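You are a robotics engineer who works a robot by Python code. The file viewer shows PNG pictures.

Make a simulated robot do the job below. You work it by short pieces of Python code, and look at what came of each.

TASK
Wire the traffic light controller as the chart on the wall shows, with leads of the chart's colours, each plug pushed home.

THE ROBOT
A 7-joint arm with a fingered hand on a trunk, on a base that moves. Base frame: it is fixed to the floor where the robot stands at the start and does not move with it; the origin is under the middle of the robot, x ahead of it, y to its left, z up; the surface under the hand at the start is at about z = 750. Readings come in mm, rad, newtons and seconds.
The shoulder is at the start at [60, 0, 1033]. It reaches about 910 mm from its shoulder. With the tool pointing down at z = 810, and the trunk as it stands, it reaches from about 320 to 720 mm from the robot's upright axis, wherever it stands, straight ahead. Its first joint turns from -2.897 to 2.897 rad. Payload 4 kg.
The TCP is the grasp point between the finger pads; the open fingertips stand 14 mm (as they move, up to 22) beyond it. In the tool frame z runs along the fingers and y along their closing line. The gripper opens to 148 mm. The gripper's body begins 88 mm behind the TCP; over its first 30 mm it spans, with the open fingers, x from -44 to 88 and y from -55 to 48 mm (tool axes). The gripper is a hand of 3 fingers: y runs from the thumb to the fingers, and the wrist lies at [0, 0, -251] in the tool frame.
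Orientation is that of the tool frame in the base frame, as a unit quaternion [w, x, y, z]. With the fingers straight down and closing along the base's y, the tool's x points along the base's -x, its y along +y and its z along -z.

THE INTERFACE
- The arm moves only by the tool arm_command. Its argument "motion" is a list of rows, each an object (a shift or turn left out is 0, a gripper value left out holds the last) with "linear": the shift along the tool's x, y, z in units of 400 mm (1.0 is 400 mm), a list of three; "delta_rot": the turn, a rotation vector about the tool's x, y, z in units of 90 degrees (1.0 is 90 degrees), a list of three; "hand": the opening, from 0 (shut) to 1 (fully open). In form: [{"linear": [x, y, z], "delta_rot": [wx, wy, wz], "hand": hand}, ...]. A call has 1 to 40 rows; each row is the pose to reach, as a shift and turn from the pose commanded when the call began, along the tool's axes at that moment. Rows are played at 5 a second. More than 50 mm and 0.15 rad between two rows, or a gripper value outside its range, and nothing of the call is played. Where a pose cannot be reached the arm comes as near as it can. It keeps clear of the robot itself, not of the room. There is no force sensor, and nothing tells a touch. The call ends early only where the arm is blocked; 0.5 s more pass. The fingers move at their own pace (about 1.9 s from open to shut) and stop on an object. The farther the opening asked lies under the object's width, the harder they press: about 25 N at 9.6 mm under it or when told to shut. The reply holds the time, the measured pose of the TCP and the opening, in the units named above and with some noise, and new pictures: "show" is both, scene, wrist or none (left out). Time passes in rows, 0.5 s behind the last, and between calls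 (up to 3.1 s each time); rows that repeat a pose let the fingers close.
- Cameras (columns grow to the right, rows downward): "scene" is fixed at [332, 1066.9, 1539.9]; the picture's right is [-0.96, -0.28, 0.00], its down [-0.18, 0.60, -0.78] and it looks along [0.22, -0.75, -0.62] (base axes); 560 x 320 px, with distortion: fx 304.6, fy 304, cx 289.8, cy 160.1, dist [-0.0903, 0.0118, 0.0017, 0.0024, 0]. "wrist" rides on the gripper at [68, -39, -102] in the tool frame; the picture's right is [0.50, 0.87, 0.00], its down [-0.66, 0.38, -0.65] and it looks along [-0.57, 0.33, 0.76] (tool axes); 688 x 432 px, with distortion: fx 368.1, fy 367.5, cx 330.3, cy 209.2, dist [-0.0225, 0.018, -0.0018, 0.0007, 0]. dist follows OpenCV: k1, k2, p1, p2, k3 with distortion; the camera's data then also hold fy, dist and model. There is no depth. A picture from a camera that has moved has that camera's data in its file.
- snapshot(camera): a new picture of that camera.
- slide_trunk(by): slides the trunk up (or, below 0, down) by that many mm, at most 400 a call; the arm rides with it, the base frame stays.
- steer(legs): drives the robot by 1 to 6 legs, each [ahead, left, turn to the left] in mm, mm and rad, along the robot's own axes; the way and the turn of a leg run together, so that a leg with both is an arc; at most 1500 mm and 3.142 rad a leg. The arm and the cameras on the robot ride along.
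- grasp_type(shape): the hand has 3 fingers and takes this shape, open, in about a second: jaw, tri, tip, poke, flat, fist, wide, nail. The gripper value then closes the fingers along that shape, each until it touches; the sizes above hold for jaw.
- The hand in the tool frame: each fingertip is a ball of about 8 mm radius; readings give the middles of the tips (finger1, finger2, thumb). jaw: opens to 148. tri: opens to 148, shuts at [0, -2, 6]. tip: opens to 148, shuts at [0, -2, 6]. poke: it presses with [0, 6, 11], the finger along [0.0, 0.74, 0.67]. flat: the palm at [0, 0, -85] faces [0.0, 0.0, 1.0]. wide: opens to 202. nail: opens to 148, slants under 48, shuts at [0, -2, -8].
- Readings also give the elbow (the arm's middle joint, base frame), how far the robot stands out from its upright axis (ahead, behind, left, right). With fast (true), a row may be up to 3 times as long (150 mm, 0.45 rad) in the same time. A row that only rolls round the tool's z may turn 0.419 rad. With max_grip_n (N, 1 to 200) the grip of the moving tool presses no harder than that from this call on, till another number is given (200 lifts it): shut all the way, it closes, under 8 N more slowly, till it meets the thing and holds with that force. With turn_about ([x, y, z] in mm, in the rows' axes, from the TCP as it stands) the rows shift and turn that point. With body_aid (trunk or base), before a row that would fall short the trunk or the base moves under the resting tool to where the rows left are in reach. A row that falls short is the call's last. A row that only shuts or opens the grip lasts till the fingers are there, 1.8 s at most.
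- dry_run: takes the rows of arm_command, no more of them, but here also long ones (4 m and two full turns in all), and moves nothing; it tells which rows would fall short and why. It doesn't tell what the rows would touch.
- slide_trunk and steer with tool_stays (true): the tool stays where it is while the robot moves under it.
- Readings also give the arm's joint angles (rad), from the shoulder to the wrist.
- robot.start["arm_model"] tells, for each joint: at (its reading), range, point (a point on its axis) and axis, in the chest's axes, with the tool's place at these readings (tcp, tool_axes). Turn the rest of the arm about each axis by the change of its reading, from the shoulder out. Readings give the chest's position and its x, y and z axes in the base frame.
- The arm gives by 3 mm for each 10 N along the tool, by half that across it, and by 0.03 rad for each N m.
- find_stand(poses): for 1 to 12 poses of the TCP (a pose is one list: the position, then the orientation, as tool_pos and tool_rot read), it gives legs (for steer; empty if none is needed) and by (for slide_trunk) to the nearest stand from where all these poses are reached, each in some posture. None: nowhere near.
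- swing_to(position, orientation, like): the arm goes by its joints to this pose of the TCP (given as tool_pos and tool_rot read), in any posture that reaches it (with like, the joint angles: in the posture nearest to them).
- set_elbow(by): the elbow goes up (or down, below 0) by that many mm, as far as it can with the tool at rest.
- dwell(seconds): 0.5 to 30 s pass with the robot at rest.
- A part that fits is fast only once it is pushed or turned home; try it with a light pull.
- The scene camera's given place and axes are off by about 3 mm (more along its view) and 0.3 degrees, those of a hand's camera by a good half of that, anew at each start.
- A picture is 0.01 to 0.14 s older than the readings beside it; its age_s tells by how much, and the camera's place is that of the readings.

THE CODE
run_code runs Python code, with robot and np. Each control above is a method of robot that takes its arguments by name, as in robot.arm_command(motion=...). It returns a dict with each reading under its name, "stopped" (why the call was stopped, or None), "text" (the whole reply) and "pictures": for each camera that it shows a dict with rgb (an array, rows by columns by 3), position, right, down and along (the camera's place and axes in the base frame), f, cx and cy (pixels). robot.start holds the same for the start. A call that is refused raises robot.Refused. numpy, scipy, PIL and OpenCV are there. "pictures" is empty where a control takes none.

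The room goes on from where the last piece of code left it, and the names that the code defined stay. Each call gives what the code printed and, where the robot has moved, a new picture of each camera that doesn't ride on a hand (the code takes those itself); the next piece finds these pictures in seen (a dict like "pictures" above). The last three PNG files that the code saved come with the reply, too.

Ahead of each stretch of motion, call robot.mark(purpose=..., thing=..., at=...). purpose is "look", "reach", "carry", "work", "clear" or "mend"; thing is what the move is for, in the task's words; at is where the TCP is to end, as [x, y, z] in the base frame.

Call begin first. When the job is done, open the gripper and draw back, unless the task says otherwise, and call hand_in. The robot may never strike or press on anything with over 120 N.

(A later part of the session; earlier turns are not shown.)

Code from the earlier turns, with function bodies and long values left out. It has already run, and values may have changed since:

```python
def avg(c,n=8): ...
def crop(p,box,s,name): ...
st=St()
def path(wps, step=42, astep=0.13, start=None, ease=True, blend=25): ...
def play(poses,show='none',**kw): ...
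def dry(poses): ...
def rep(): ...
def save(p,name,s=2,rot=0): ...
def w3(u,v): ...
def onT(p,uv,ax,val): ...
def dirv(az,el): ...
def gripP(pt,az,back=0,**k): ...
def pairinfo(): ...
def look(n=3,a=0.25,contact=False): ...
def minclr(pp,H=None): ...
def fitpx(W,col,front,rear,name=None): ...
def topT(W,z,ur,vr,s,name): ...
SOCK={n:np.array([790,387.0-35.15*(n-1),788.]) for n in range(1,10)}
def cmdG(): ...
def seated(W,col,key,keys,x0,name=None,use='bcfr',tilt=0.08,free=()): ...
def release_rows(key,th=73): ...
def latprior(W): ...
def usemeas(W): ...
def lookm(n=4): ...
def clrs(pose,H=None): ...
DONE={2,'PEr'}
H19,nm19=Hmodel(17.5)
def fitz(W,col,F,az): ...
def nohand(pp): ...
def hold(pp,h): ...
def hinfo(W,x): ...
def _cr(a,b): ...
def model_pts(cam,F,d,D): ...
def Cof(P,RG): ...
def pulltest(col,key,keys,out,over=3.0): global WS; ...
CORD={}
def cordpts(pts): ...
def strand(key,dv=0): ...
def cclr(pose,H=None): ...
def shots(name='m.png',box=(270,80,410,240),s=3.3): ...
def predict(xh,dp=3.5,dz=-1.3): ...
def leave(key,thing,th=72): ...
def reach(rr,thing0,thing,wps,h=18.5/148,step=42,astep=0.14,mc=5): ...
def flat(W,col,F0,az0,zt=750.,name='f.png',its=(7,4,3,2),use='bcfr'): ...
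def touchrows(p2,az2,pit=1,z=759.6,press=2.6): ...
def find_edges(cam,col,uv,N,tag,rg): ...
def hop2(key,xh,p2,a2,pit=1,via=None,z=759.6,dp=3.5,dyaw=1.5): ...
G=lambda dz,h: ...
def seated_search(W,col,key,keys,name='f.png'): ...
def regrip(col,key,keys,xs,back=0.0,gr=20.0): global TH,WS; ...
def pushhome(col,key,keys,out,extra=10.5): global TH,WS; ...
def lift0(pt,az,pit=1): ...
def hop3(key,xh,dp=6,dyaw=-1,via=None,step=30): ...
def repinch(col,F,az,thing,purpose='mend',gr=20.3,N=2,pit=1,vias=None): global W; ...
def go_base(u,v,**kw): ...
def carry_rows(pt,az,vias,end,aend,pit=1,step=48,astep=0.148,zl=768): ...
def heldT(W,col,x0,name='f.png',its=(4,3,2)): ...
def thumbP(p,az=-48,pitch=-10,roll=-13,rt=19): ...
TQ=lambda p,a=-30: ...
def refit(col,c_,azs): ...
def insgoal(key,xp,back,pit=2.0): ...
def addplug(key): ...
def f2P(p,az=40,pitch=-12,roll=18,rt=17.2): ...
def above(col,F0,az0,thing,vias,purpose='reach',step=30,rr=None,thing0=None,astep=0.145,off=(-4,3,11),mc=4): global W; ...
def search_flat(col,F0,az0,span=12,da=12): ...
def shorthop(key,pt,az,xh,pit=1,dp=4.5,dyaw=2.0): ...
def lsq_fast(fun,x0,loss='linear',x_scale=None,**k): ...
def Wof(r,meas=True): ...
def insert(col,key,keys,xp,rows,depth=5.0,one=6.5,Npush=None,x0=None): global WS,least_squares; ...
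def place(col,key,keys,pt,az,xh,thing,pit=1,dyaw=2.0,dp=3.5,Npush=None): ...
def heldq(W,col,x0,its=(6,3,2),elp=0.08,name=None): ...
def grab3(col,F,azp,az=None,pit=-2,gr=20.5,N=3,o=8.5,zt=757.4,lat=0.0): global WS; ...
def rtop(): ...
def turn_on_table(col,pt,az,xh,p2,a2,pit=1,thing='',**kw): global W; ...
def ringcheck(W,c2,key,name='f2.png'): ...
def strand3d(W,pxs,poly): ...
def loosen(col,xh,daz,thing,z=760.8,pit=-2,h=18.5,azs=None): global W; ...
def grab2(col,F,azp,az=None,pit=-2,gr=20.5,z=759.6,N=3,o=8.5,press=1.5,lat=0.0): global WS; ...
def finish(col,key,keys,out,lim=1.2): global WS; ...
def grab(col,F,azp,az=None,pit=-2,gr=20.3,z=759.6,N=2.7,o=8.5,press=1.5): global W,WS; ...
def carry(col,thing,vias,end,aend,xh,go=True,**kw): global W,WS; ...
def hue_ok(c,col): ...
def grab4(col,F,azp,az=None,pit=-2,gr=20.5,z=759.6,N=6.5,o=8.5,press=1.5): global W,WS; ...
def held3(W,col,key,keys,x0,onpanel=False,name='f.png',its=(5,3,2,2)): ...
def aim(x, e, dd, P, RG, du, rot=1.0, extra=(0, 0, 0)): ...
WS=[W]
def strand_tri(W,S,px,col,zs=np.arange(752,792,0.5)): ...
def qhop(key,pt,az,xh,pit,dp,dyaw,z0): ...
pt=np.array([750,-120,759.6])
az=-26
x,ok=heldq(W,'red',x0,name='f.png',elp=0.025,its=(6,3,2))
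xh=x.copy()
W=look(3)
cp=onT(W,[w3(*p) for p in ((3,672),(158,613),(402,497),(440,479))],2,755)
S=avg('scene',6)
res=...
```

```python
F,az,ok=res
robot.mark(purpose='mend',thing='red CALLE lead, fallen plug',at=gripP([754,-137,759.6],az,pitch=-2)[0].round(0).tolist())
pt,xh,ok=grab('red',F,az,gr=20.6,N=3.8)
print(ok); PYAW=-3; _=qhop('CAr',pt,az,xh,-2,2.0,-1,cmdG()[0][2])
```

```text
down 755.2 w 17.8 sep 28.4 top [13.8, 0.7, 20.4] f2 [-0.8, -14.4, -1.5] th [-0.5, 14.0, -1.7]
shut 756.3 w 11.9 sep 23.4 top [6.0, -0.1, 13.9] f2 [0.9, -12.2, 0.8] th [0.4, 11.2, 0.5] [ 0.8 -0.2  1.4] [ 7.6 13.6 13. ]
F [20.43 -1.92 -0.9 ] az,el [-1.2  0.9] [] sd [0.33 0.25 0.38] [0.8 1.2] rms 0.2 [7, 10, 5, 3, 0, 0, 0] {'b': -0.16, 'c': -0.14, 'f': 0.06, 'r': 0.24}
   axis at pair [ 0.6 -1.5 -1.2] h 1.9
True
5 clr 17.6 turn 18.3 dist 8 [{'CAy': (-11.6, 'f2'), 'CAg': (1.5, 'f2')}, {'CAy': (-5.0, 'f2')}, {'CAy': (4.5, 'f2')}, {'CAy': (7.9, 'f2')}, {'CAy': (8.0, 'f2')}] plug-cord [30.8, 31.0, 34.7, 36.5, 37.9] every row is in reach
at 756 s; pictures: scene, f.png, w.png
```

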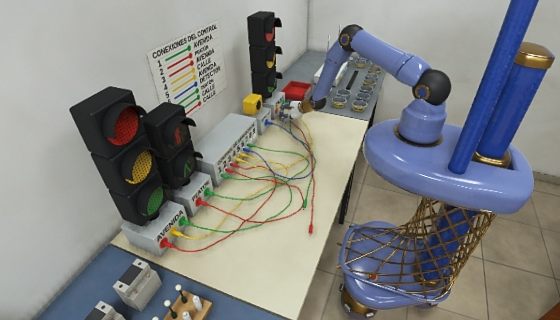

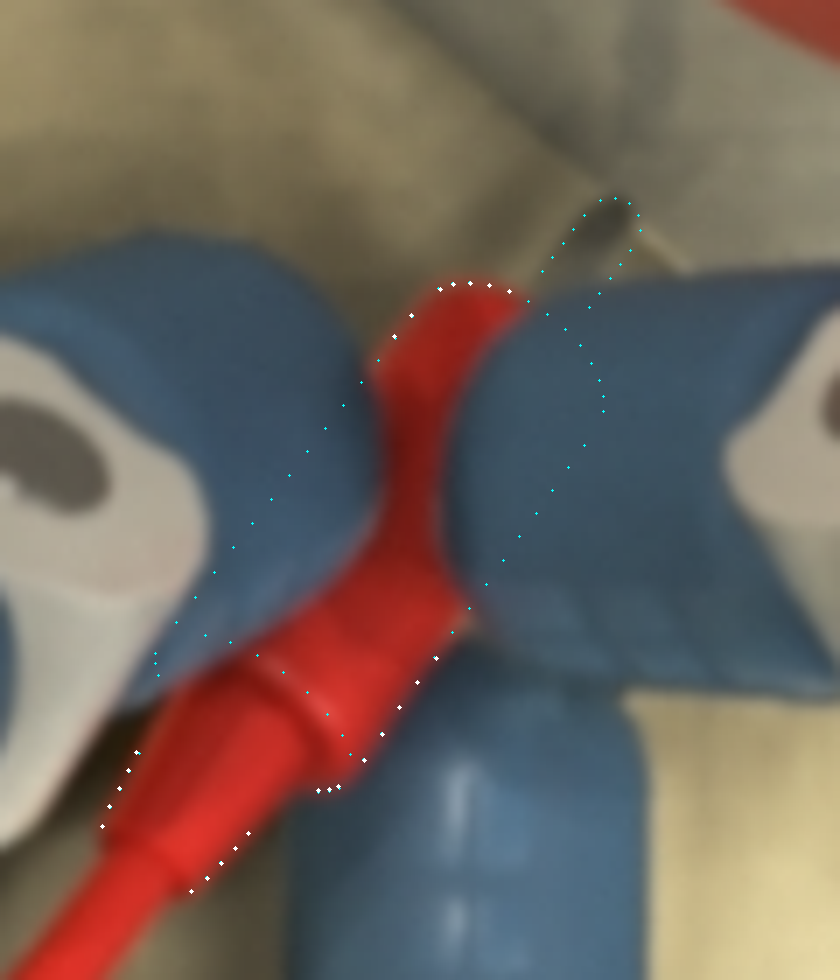

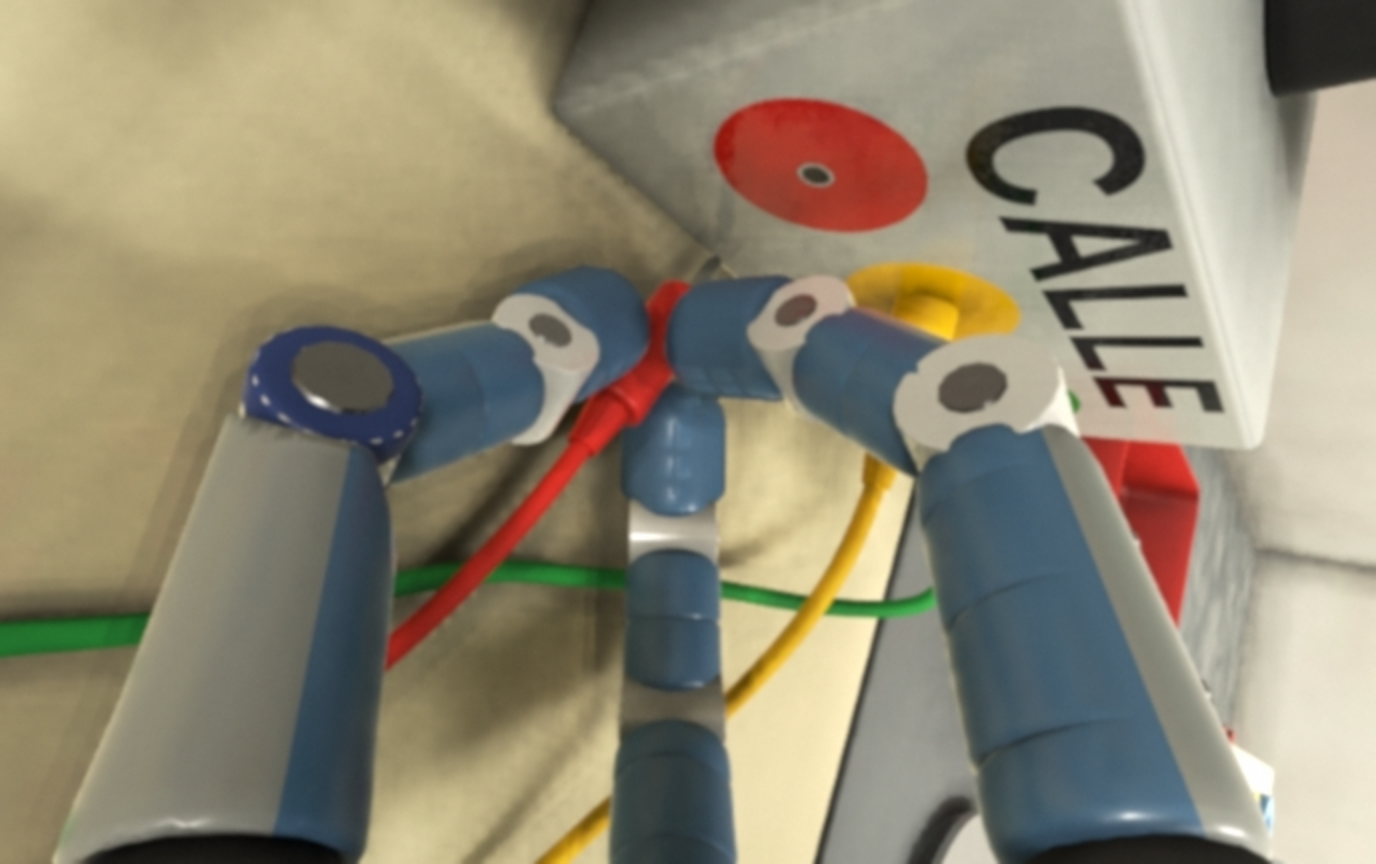

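```python
PYAW=-3
out=place('red','CAr',['CAr'],pt,az,xh,'red CALLE lead, plug to CALLE red',pit=-2,dyaw=0,dp=2.5)
```

```text
5 clr 17.6 turn 17.3 dist 8 [{'CAy': (-11.6, 'f2'), 'CAg': (1.5, 'f2')}, {'CAy': (-4.7, 'f2')}, {'CAy': (4.9, 'f2')}, {'CAy': (8.4, 'f2')}, {'CAy': (8.5, 'f2')}] plug-cord [30.8, 31.1, 34.7, 36.5, 37.9] every row is in reach

757.6 w 9.9 sep 22.6 top [6.0, -0.1, 13.9] f2 [2.2, -12.2, 2.4] th [1.1, 10.3, 1.5]
F [21.83 -2.18 -1.17] az,el [-0.2  1.5] [] sd [0.32 0.24 0.37] [0.8 1.3] rms 0.27 [6, 9, 6, 3, 0, 0, 0] {'b': 0.11, 'c': 0.22, 'f': -0.03, 'r': -0.38}
   axis at pair [ 1.7 -2.1 -1.7] h 3.6
holes ['CAr'] rings {'CAr': 25} shift [ 0.2   0.01 -0.1 ] rot [0.1 0.  0.5] [] rms 0.5
tip rel socket [-4.57  0.49 -1.62] plug yaw,pitch [-2.  -1.1]
drift [ 0.1 -0.1]
758.7 w 10.1 sep 22.6 top [6.0, -0.1, 13.9] f2 [2.2, -12.2, 2.4] th [1.1, 10.3, 1.5]
start 19.8 (10, 0, 0)
holes [] rings {'CAr': 21} shift [ 0.41  0.05 -0.99] rot [ 0.7 -0.8 -0. ] [] rms 0.15
F [22.03 -2.02 -2.02] az,el [2.2 2. ] [] sd [0.52 0.26 0.32] [1.4 2. ] rms 0.36 [5, 10, 7, 3, 0, 0, 0] {'b': -0.01, 'c': -0.01, 'f': -0.14, 'r': -0.84}
GAP 10.16 yaw,pitch [ 0.2 -0.7] pair mid - axis [-0.   1.8  4.7] pair rel socket [-30.2   1.7   5.1]
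lag [-1.   -0.22 -0.1 ]
at 759 s; pictures: scene, m.png, w.png, f.png
```

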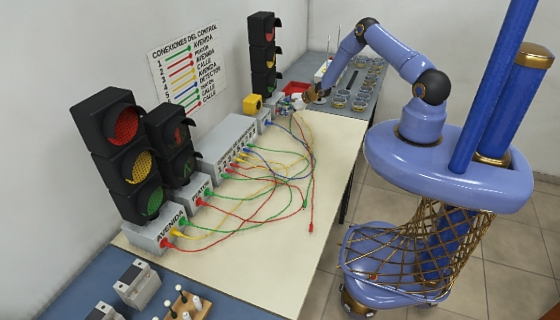

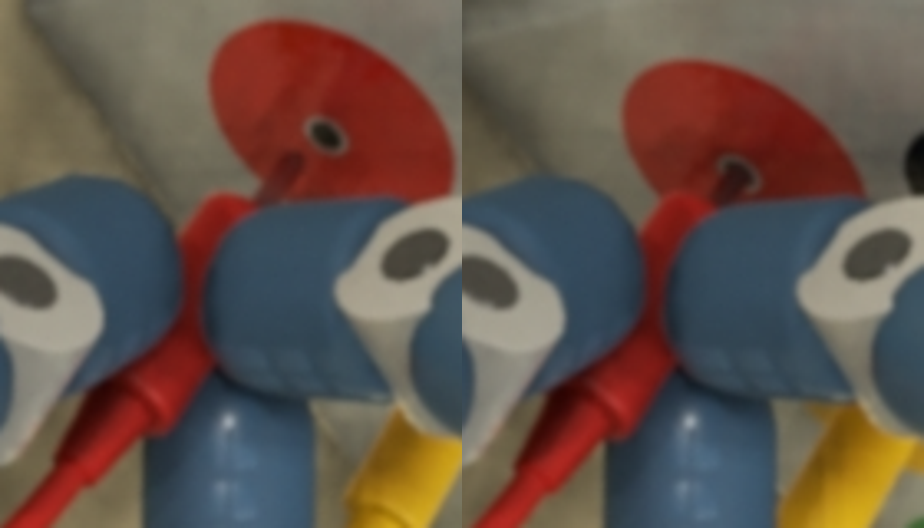

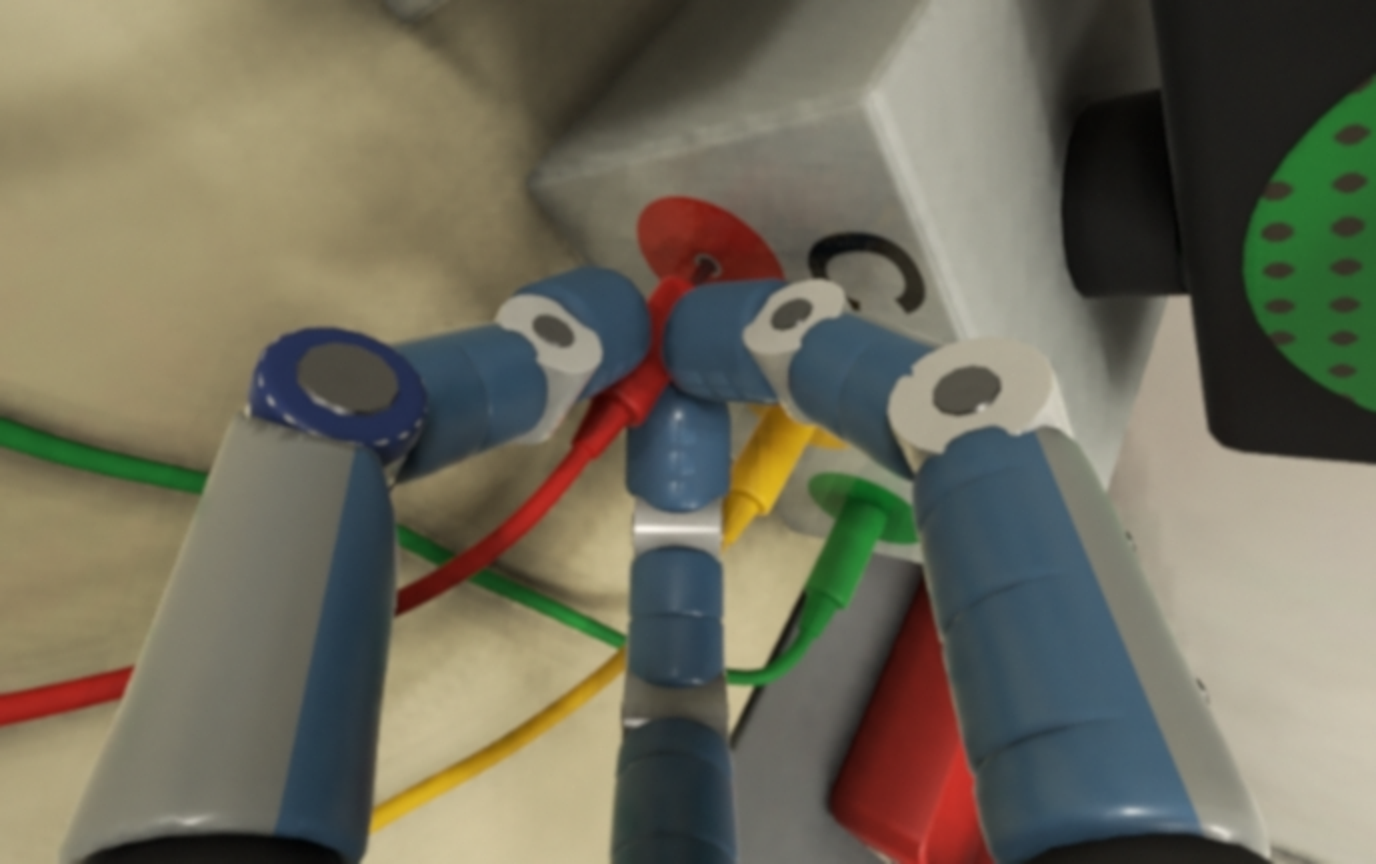

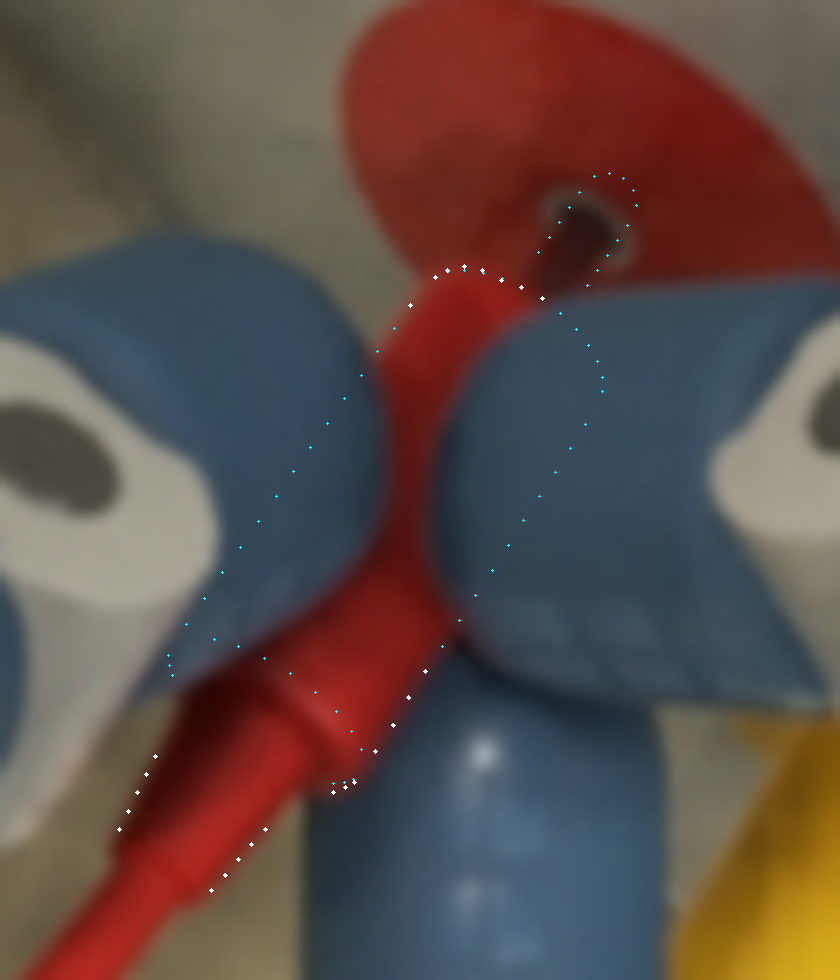

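```python
YB=-5; robot.mark(purpose='work',thing='red CALLE lead, plug at CALLE red',at=st.p.round(0).tolist())
out=regrip('red','CAr',['CAr'],out[0])
if out is not None: save(WS[-1],'w.png',2)
```

```text
760.0 w 21.9 sep 31.6 top [13.2, -0.6, 20.6] f2 [-0.9, -16.1, -2.0] th [-1.4, 15.5, -1.4]
holes [] rings {'CAr': 17} shift [ 0.26  0.23 -0.1 ] rot [ 0.3 -0.5  0.1] [] rms 0.12
F [20.9  -1.42 -3.46] az,el [-0.4  8.3] [] sd [0.35 0.19 0.23] [0.9 1.5] rms 0.31 [18, 10, 11, 3, 0, 0, 0] {'b': 0.04, 'c': 0.03, 'f': 0.11, 'r': -0.23}
GAP 10.57 yaw,pitch [-2.3  5.8] pair mid - axis [-0.  1.  5.] pair rel socket [-32.5   2.6   1.6]
off [-0.26 -0.13 -0.13]
762.4 w 8.8 sep 16.6 top [12.5, -1.1, 17.1] f2 [1.4, -6.3, 3.5] th [-0.2, 10.2, 1.9]
holes [] rings {'CAr': 25} shift [ 0.35  0.31 -0.21] rot [ 0.4 -1.3 -0.7] [] rms 0.58
F [23.34  2.28  2.32] az,el [  4.6 -15.8] [] sd [0.6  0.29 0.48] [1.4 1.3] rms 0.33 [5, 10, 11, 4, 0, 0, 0] {'b': -0.34, 'c': -0.13, 'f': -0.03, 'r': -0.45}
GAP 10.36 yaw,pitch [-2.2  5.8] pair mid - axis [-0.   1.5 -6. ] pair rel socket [-31.5   3.2  -9. ]
C rel socket [-29.3    1.01  -4.84] lag [ 0.89 -0.3  -0.65]
at 762 s; pictures: scene, f.png, w.png
```

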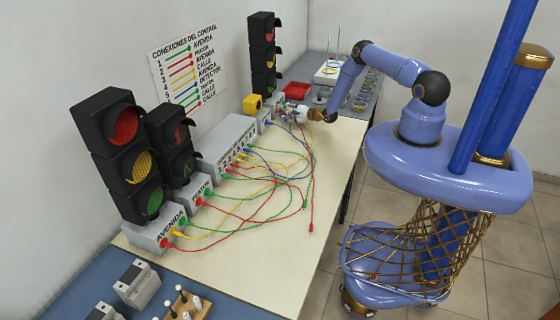

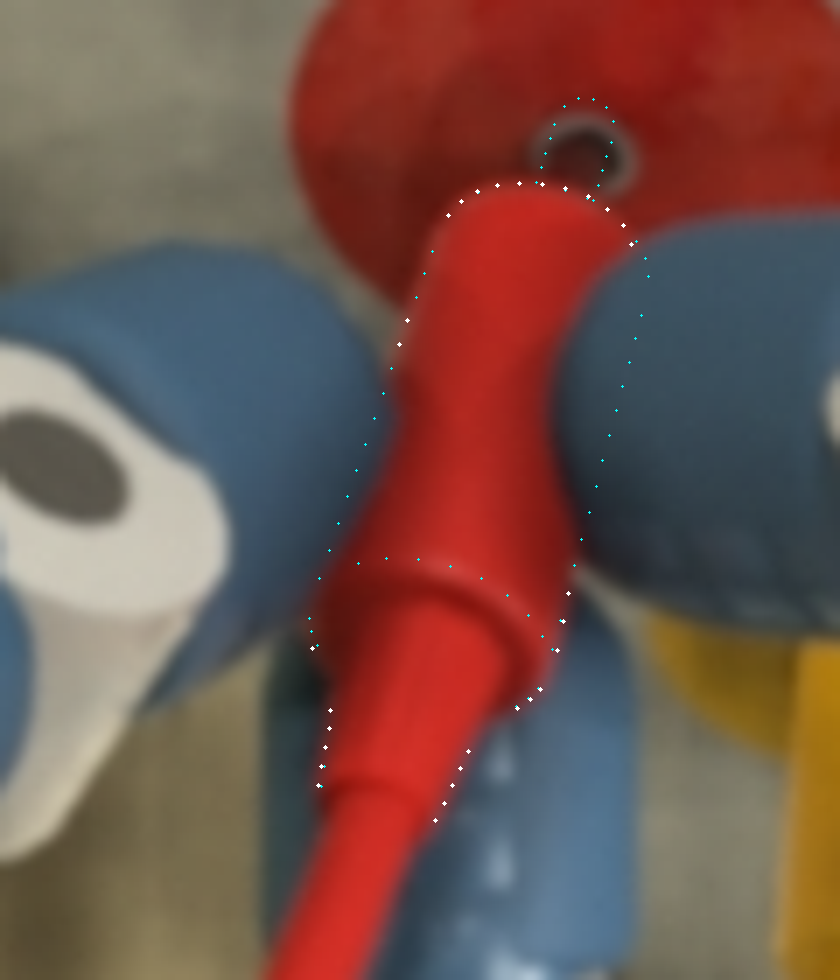

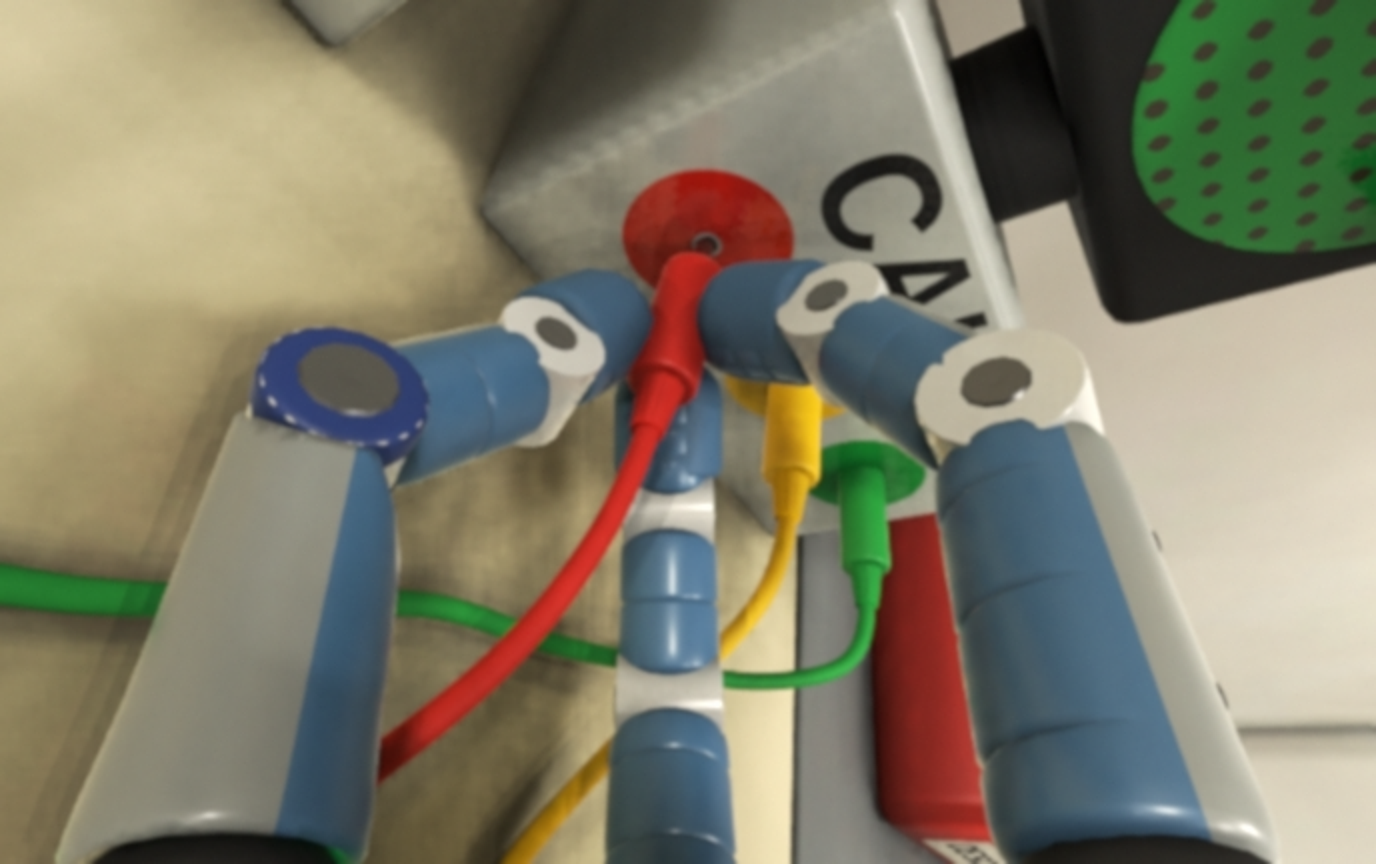

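```python
W=look(3); o2=seated(W,'red','CAr',['CAr'],out[0],'f.png',tilt=0.1); x=o2[0]; d=dirv(x[3],x[4]); print('axis at C',(x[:3]+(2-x[0])/d[0]*d).round(1)); print(st.r['fingertips'])
```

```text
holes [] rings {'CAr': 25} shift [ 0.69 -0.04 -0.53] rot [ 0.4 -1.2 -0.9] [] rms 0.51
F [23.54  2.21  2.16] az,el [  5.1 -15.4] [] sd [0.62 0.3  0.5 ] [1.5 1.4] rms 0.35 [5, 10, 11, 4, 0, 0, 0] {'b': -0.38, 'c': -0.15, 'f': -0.04, 'r': -0.49}
GAP 10.22 yaw,pitch [-1.8  6.2] pair mid - axis [-0.   1.8 -5.8] pair rel socket [-31.6   3.3  -9. ]
axis at C [2.  0.3 8.1]
[[11.5, 7.9, 6.3], [-6.2, 3.7, 4.7], [0.1, -11.7, 4.3]]
at 762 s; pictures: f.png
```

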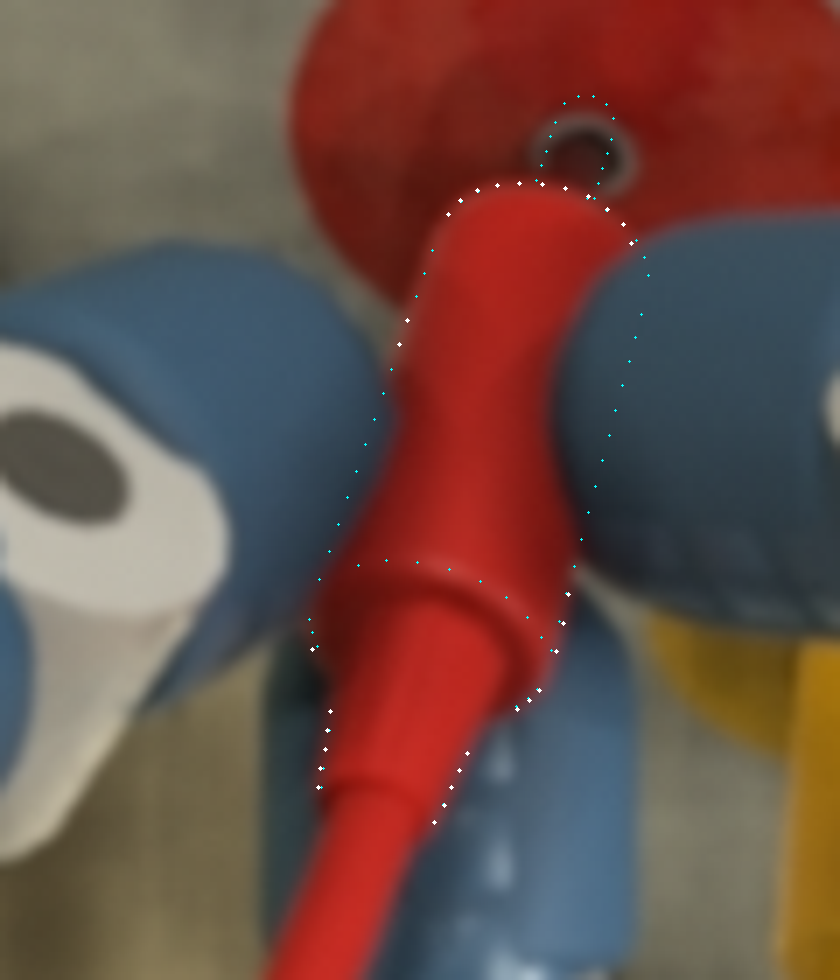

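```python
out=finish('red','CAr',['CAr'],(o2[0],o2[1],o2[2],o2[3]+[0,-0.8,0],o2[4]))
```

```text
764.0 w 8.7 sep 16.6 top [10.6, -2.9, 17.7] f2 [1.6, -6.3, 2.7] th [0.6, 10.2, 1.9]
holes [] rings {'CAr': 15} shift [ 0.23  0.32 -0.42] rot [0.6 0.1 0.4] [] rms 0.14
holes [] rings {'CAr': 15} shift [ 0.23  0.32 -0.42] rot [0.6 0.1 0.4] [] rms 0.14
F [21.36  1.93  1.81] az,el [  7.5 -17.9] [] sd [0.23 0.11 0.21] [0.8 0.7] rms 0.36 [3, 10, 13, 6, 0, 0, 0] {'b': -0.92, 'c': -0.02, 'f': -0.02, 'r': -0.11}
GAP -0.23 yaw,pitch [ 2.  -0.9] pair mid - axis [ 0.   2.7 -6.1] pair rel socket [-19.2   1.8  -5.3]
C rel socket [-17.17  -0.39  -1.04] lag [-7.79 -1.36 -0.33]
764.9 w 8.8 sep 16.6 top [10.6, -2.9, 17.7] f2 [1.6, -6.3, 2.7] th [0.6, 10.2, 1.9]
holes [] rings {'CAr': 16} shift [ 0.63 -0.51 -1.19] rot [ 0.4  0.8 -0.5] [] rms 0.32
holes [] rings {'CAr': 16} shift [ 0.63 -0.51 -1.19] rot [ 0.4  0.8 -0.5] [] rms 0.32
F [22.66  1.17  1.2 ] az,el [  7.2 -17.3] [] sd [0.21 0.11 0.19] [0.8 0.7] rms 0.36 [2, 10, 13, 6, 0, 0, 0] {'b': -1.05, 'c': 0.03, 'f': -0.05, 'r': -0.15}
GAP -0.37 yaw,pitch [ 1.6 -0.3] pair mid - axis [ 0.   3.5 -5.7] pair rel socket [-20.4   2.7  -5.1]
C rel socket [-18.38   0.57  -0.9 ] lag [ 1.79 -0.54 -0.6 ]
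t 764.9 pos [752.2, -196.0, 790.8] err [2.1 0.7 0.7] rerr [ 0.001 -0.003 -0.004] w 8.8 tips [[10.1, 9.2, 4.4], [-6.7, 3.4, 5.3], [0.5, -11.5, 4.9]] q [0.752, 1.395, 0.236, 1.529, -0.62, -0.963, 0.983] base [100.6, 124.8, -0.089]
at 765 s; pictures: scene, f.png, m.png
```

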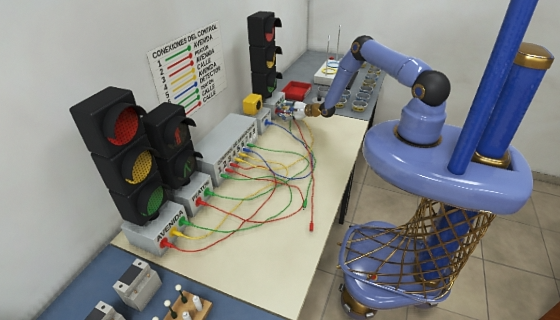

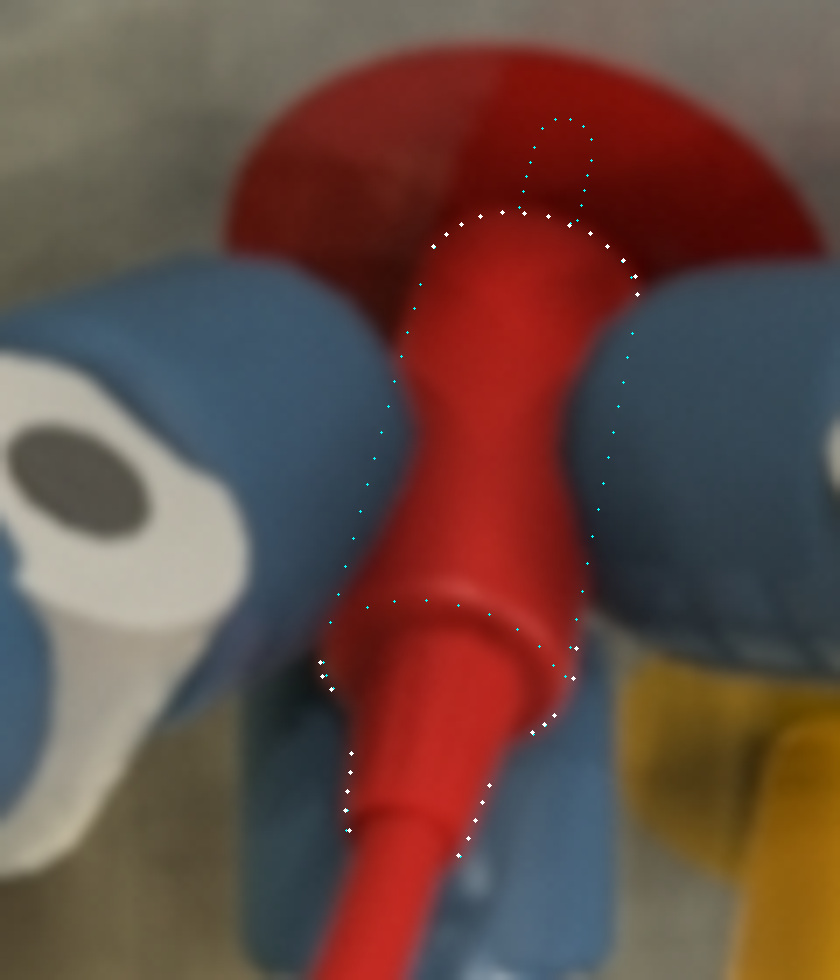

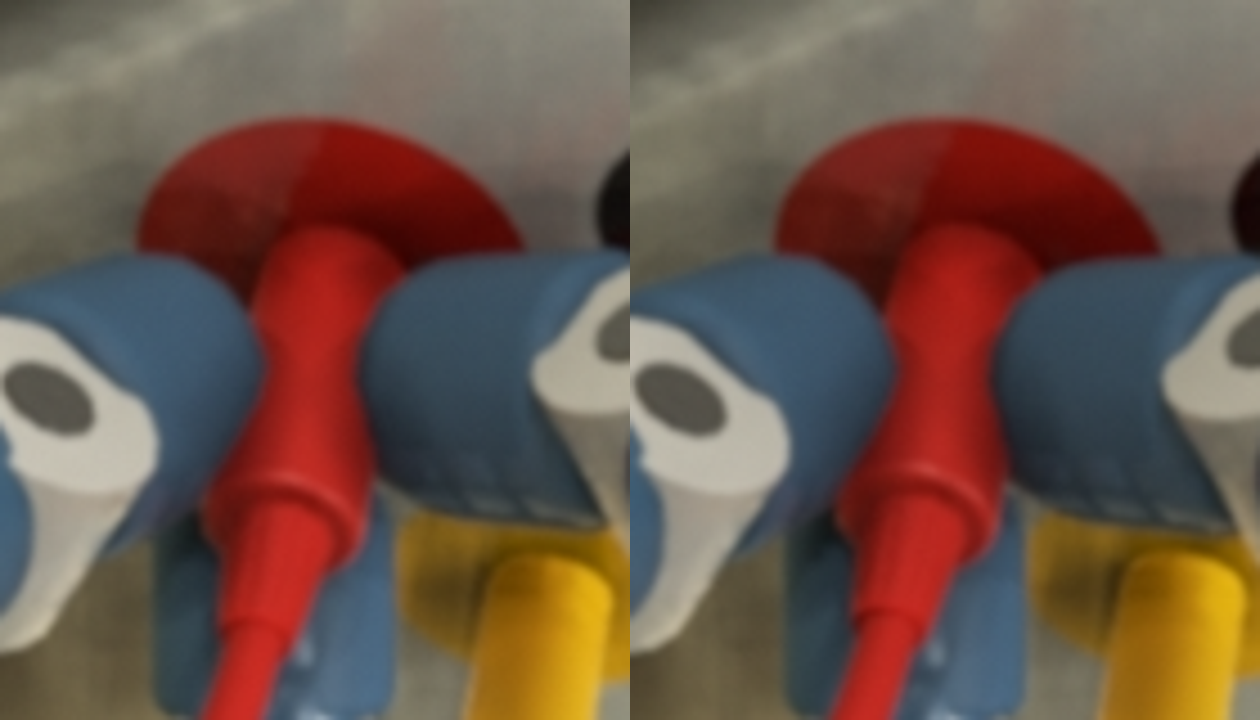

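```python
DONE.add('CAr'); addplug('CAr'); CORD['CAr']=strand('CAr',40)
S=avg('scene',8); topT(S,755,(330,830),(-290,790),1.3,'t.png'); topT(S,755,(360,600),(150,560),3.4,'m.png')
```

```text
at 765 s; pictures: t.png, m.png
```

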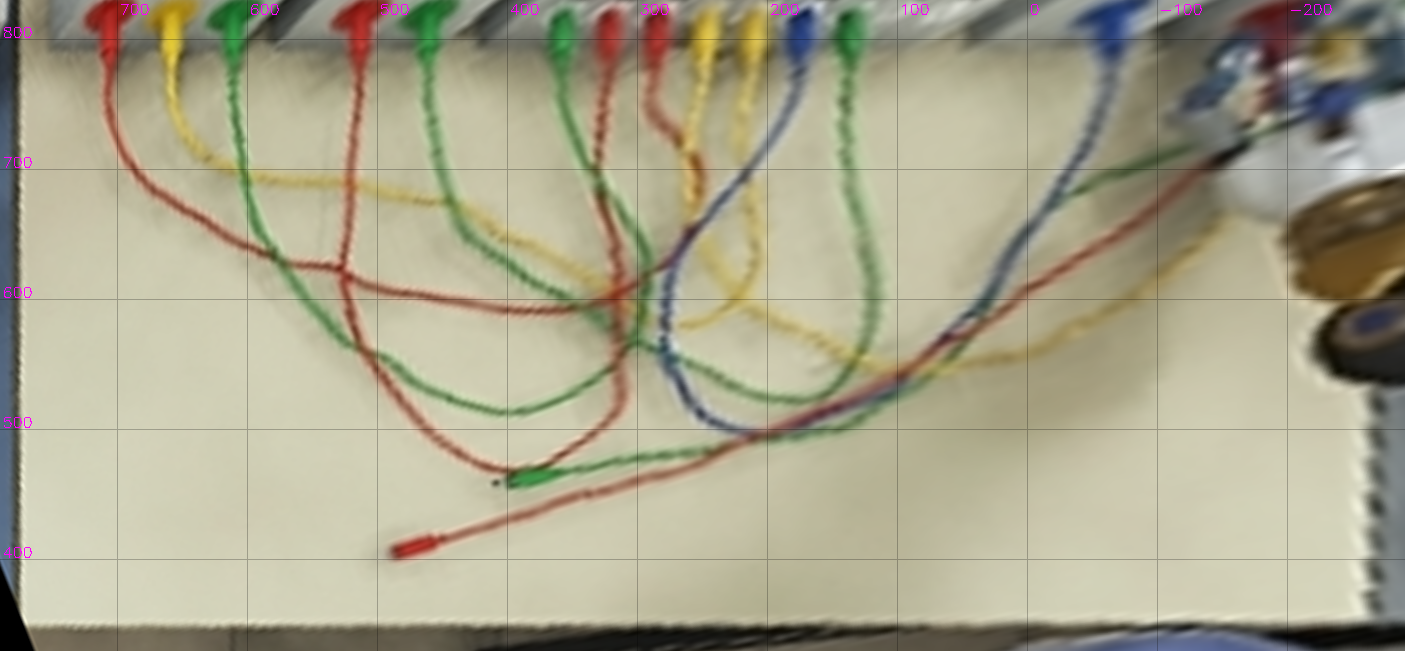

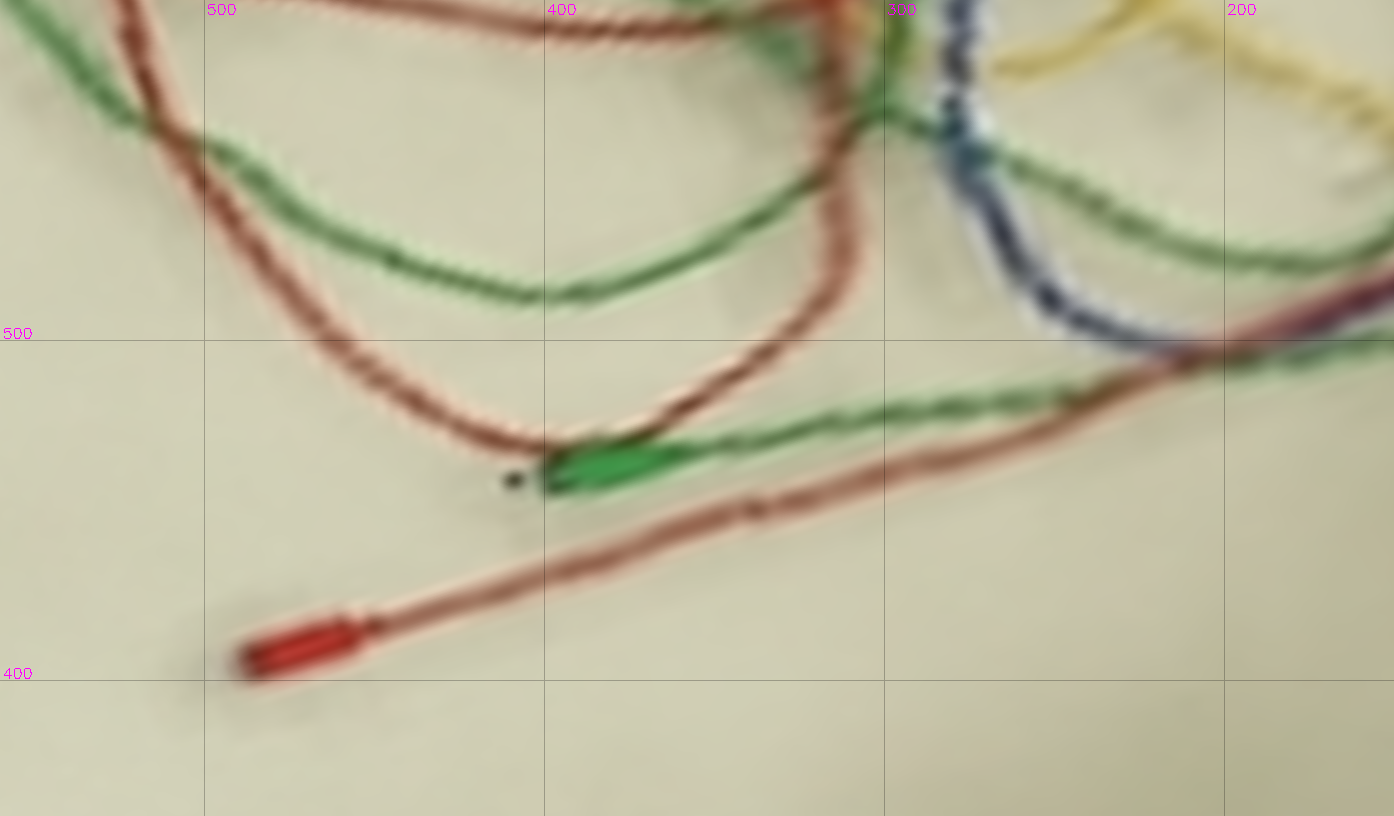

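```python
rr=release_rows('CAr',73)
Fg=np.array([460.,399,756]); d=dirv(np.radians(98),0); l=np.array([-d[1],d[0],0])
g=gripP(Fg+30*d+[0,0,22],98,pitch=1)
pp=hold(path([gripP([670,-70,835],10,pitch=0),gripP([560,150,835],52,pitch=0),gripP([480,350,808],88,pitch=1),g],start=rr[-1][:2],step=45,astep=0.145,blend=25),23/148)
print(len(pp),minclr(pp,H19),[cclr(q) for q in pp if cclr(q)]); t=dry(rr+pp); print(t[:300])
if t.startswith('every'):
    robot.mark(purpose='clear',thing='red CALLE lead, plug at CALLE red',at=rr[-1][0].round(0).tolist()); play(rr,max_grip_n=200)
    robot.mark(purpose='reach',thing='green CALLE lead, left plug',at=g[0].round(0).tolist()); play(pp); rep()
    W=look(2); save(W,'w.png',2); print(W['res'].round(1))
```

```text
16 18.5 []
every row is in reach
fingertips at the last pose, as now bent (base frame): [[492.0, 398.0, 795.0], [496.0, 389.0, 780.0], [481.0, 387.0, 779.0]]
t 770.6 pos [489.6, 386.2, 785.6] err [-1.2 -1.4 -1.5] rerr [-0.     0.004  0.004] w 22.3 tips [[16.1, 9.9, 6.8], [-16.3, 10.0, 5.6], [-0.2, -20.0, 5.9]] q [0.131, 1.21, 0.4, 2.032, -1.658, -0.616, 1.007] base [100.3, 124.9, -0.089]
[-0.7 -0.7 -0.3]
at 771 s; pictures: scene, w.png
```

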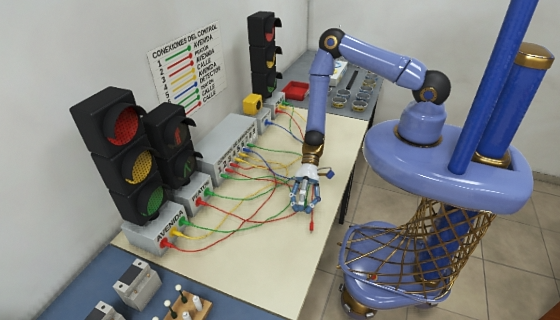

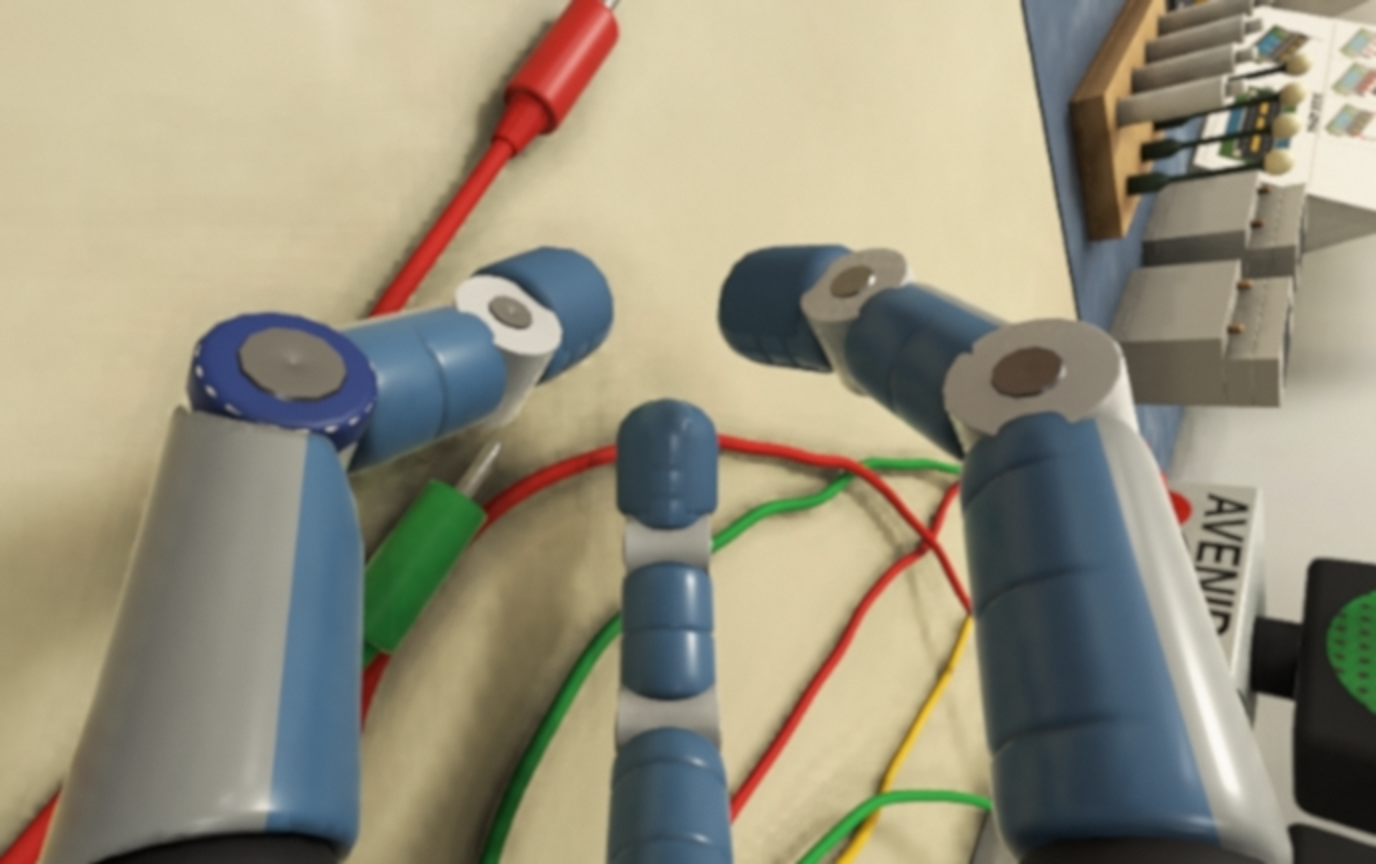

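```python
Fg,azg=fitpx(W,'green',(457,500),(368,635),name='f.png'); Fr,azr=fitpx(W,'red',(598,20),(530,108))
U=onT(W,[w3(*p) for p in ((368,700),(378,668),(490,515),(530,482),(575,463),(612,455),(722,442),(790,455),(850,467))],2,752.3); print(U.round(1))
RN=onT(W,[w3(*p) for p in ((500,150),(440,235),(388,308),(55,805),(10,858))],2,752.3); print(RN.round(1))
d=dirv(np.radians(azg),0); l=np.array([-d[1],d[0],0])
print('U along,left',np.c_[(U-Fg)@d,(U-Fg)@l].round(1).tolist()); print('R',np.c_[(RN-Fg)@d,(RN-Fg)@l].round(1).tolist()); print(cmdG()[0])
```

```text
green [459.5 396.  756. ] 99.2 init [459.4 395.9 756. ] 101.9 rms 0.27 26
red [404.8 482.2 756. ] 105.4 init [405.  483.7 756. ] 103.7 rms 0.38 34
[[475.9 362.5 752.3]
 [473.  367.2 752.3]
 [468.8 400.5 752.3]
 [470.5 411.5 752.3]
 [475.6 422.6 752.3]
 [481.6 431.7 752.3]
 [505.8 462.9 752.3]
 [530.5 484.4 752.3]
 [557.9 508.1 752.3]]
[[415.4 447.1 752.3]
 [421.4 425.6 752.3]
 [425.9 409.  752.3]
 [450.  329.1 752.3]
 [451.1 322.6 752.3]]
U along,left [[-35.7, -10.8], [-30.6, -8.8], [2.9, -9.9], [13.5, -13.3], [23.7, -20.1], [31.6, -27.5], [58.6, -56.4], [75.9, -84.1], [94.9, -115.0]]
R [[57.5, 35.4], [35.3, 32.9], [18.1, 31.1], [-64.5, 20.0], [-71.2, 20.0]]
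[455.60134036 428.47458427 777.88751597]
at 771 s; pictures: f.png
```

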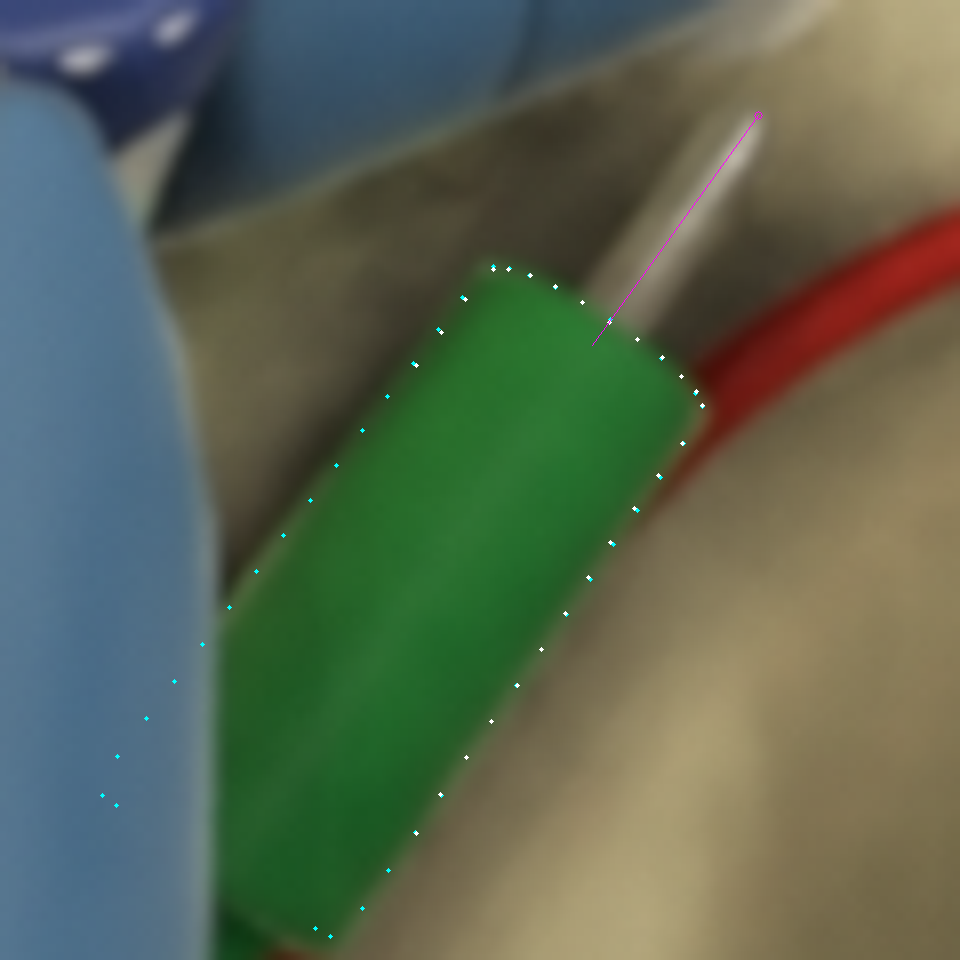

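```python
def PG(a,lf,z): return gripP(np.r_[(Fg+a*d+lf*l)[:2],z],azg,pitch=-2)
rows=nohand([PG(35,0,768),PG(34,-0.5,761),PG(31,-3,759),PG(23,-9,758.9),PG(12,-5,758.9),PG(-2,-2,759),PG(-14,-1.2,759.2),PG(-21,-0.8,760.2)])
print(dry(rows)[:22])
robot.mark(purpose='reach',thing='green CALLE lead, left plug',at=rows[-1][0].round(0).tolist())
r=play(rows); W=look(2); save(W,'w.png',2); print(r['time_s'],pairinfo(),W['res'].round(1))
res=flat(W,'green',Fg,azg,its=(7,4,3,2))
```

```text
every row is in reach

772.6 w 21.4 sep 34.0 top [15.7, -0.5, 20.9] f2 [-1.5, -17.6, -2.2] th [-0.7, 16.3, -1.3] [-0.5  1.2  1. ]
green F [461.3 393.9 755.9] az 96.8 rms 0.32 [16, 10, 13, 6, 0, 0, 0]
at 773 s; pictures: scene, w.png, f.png
```

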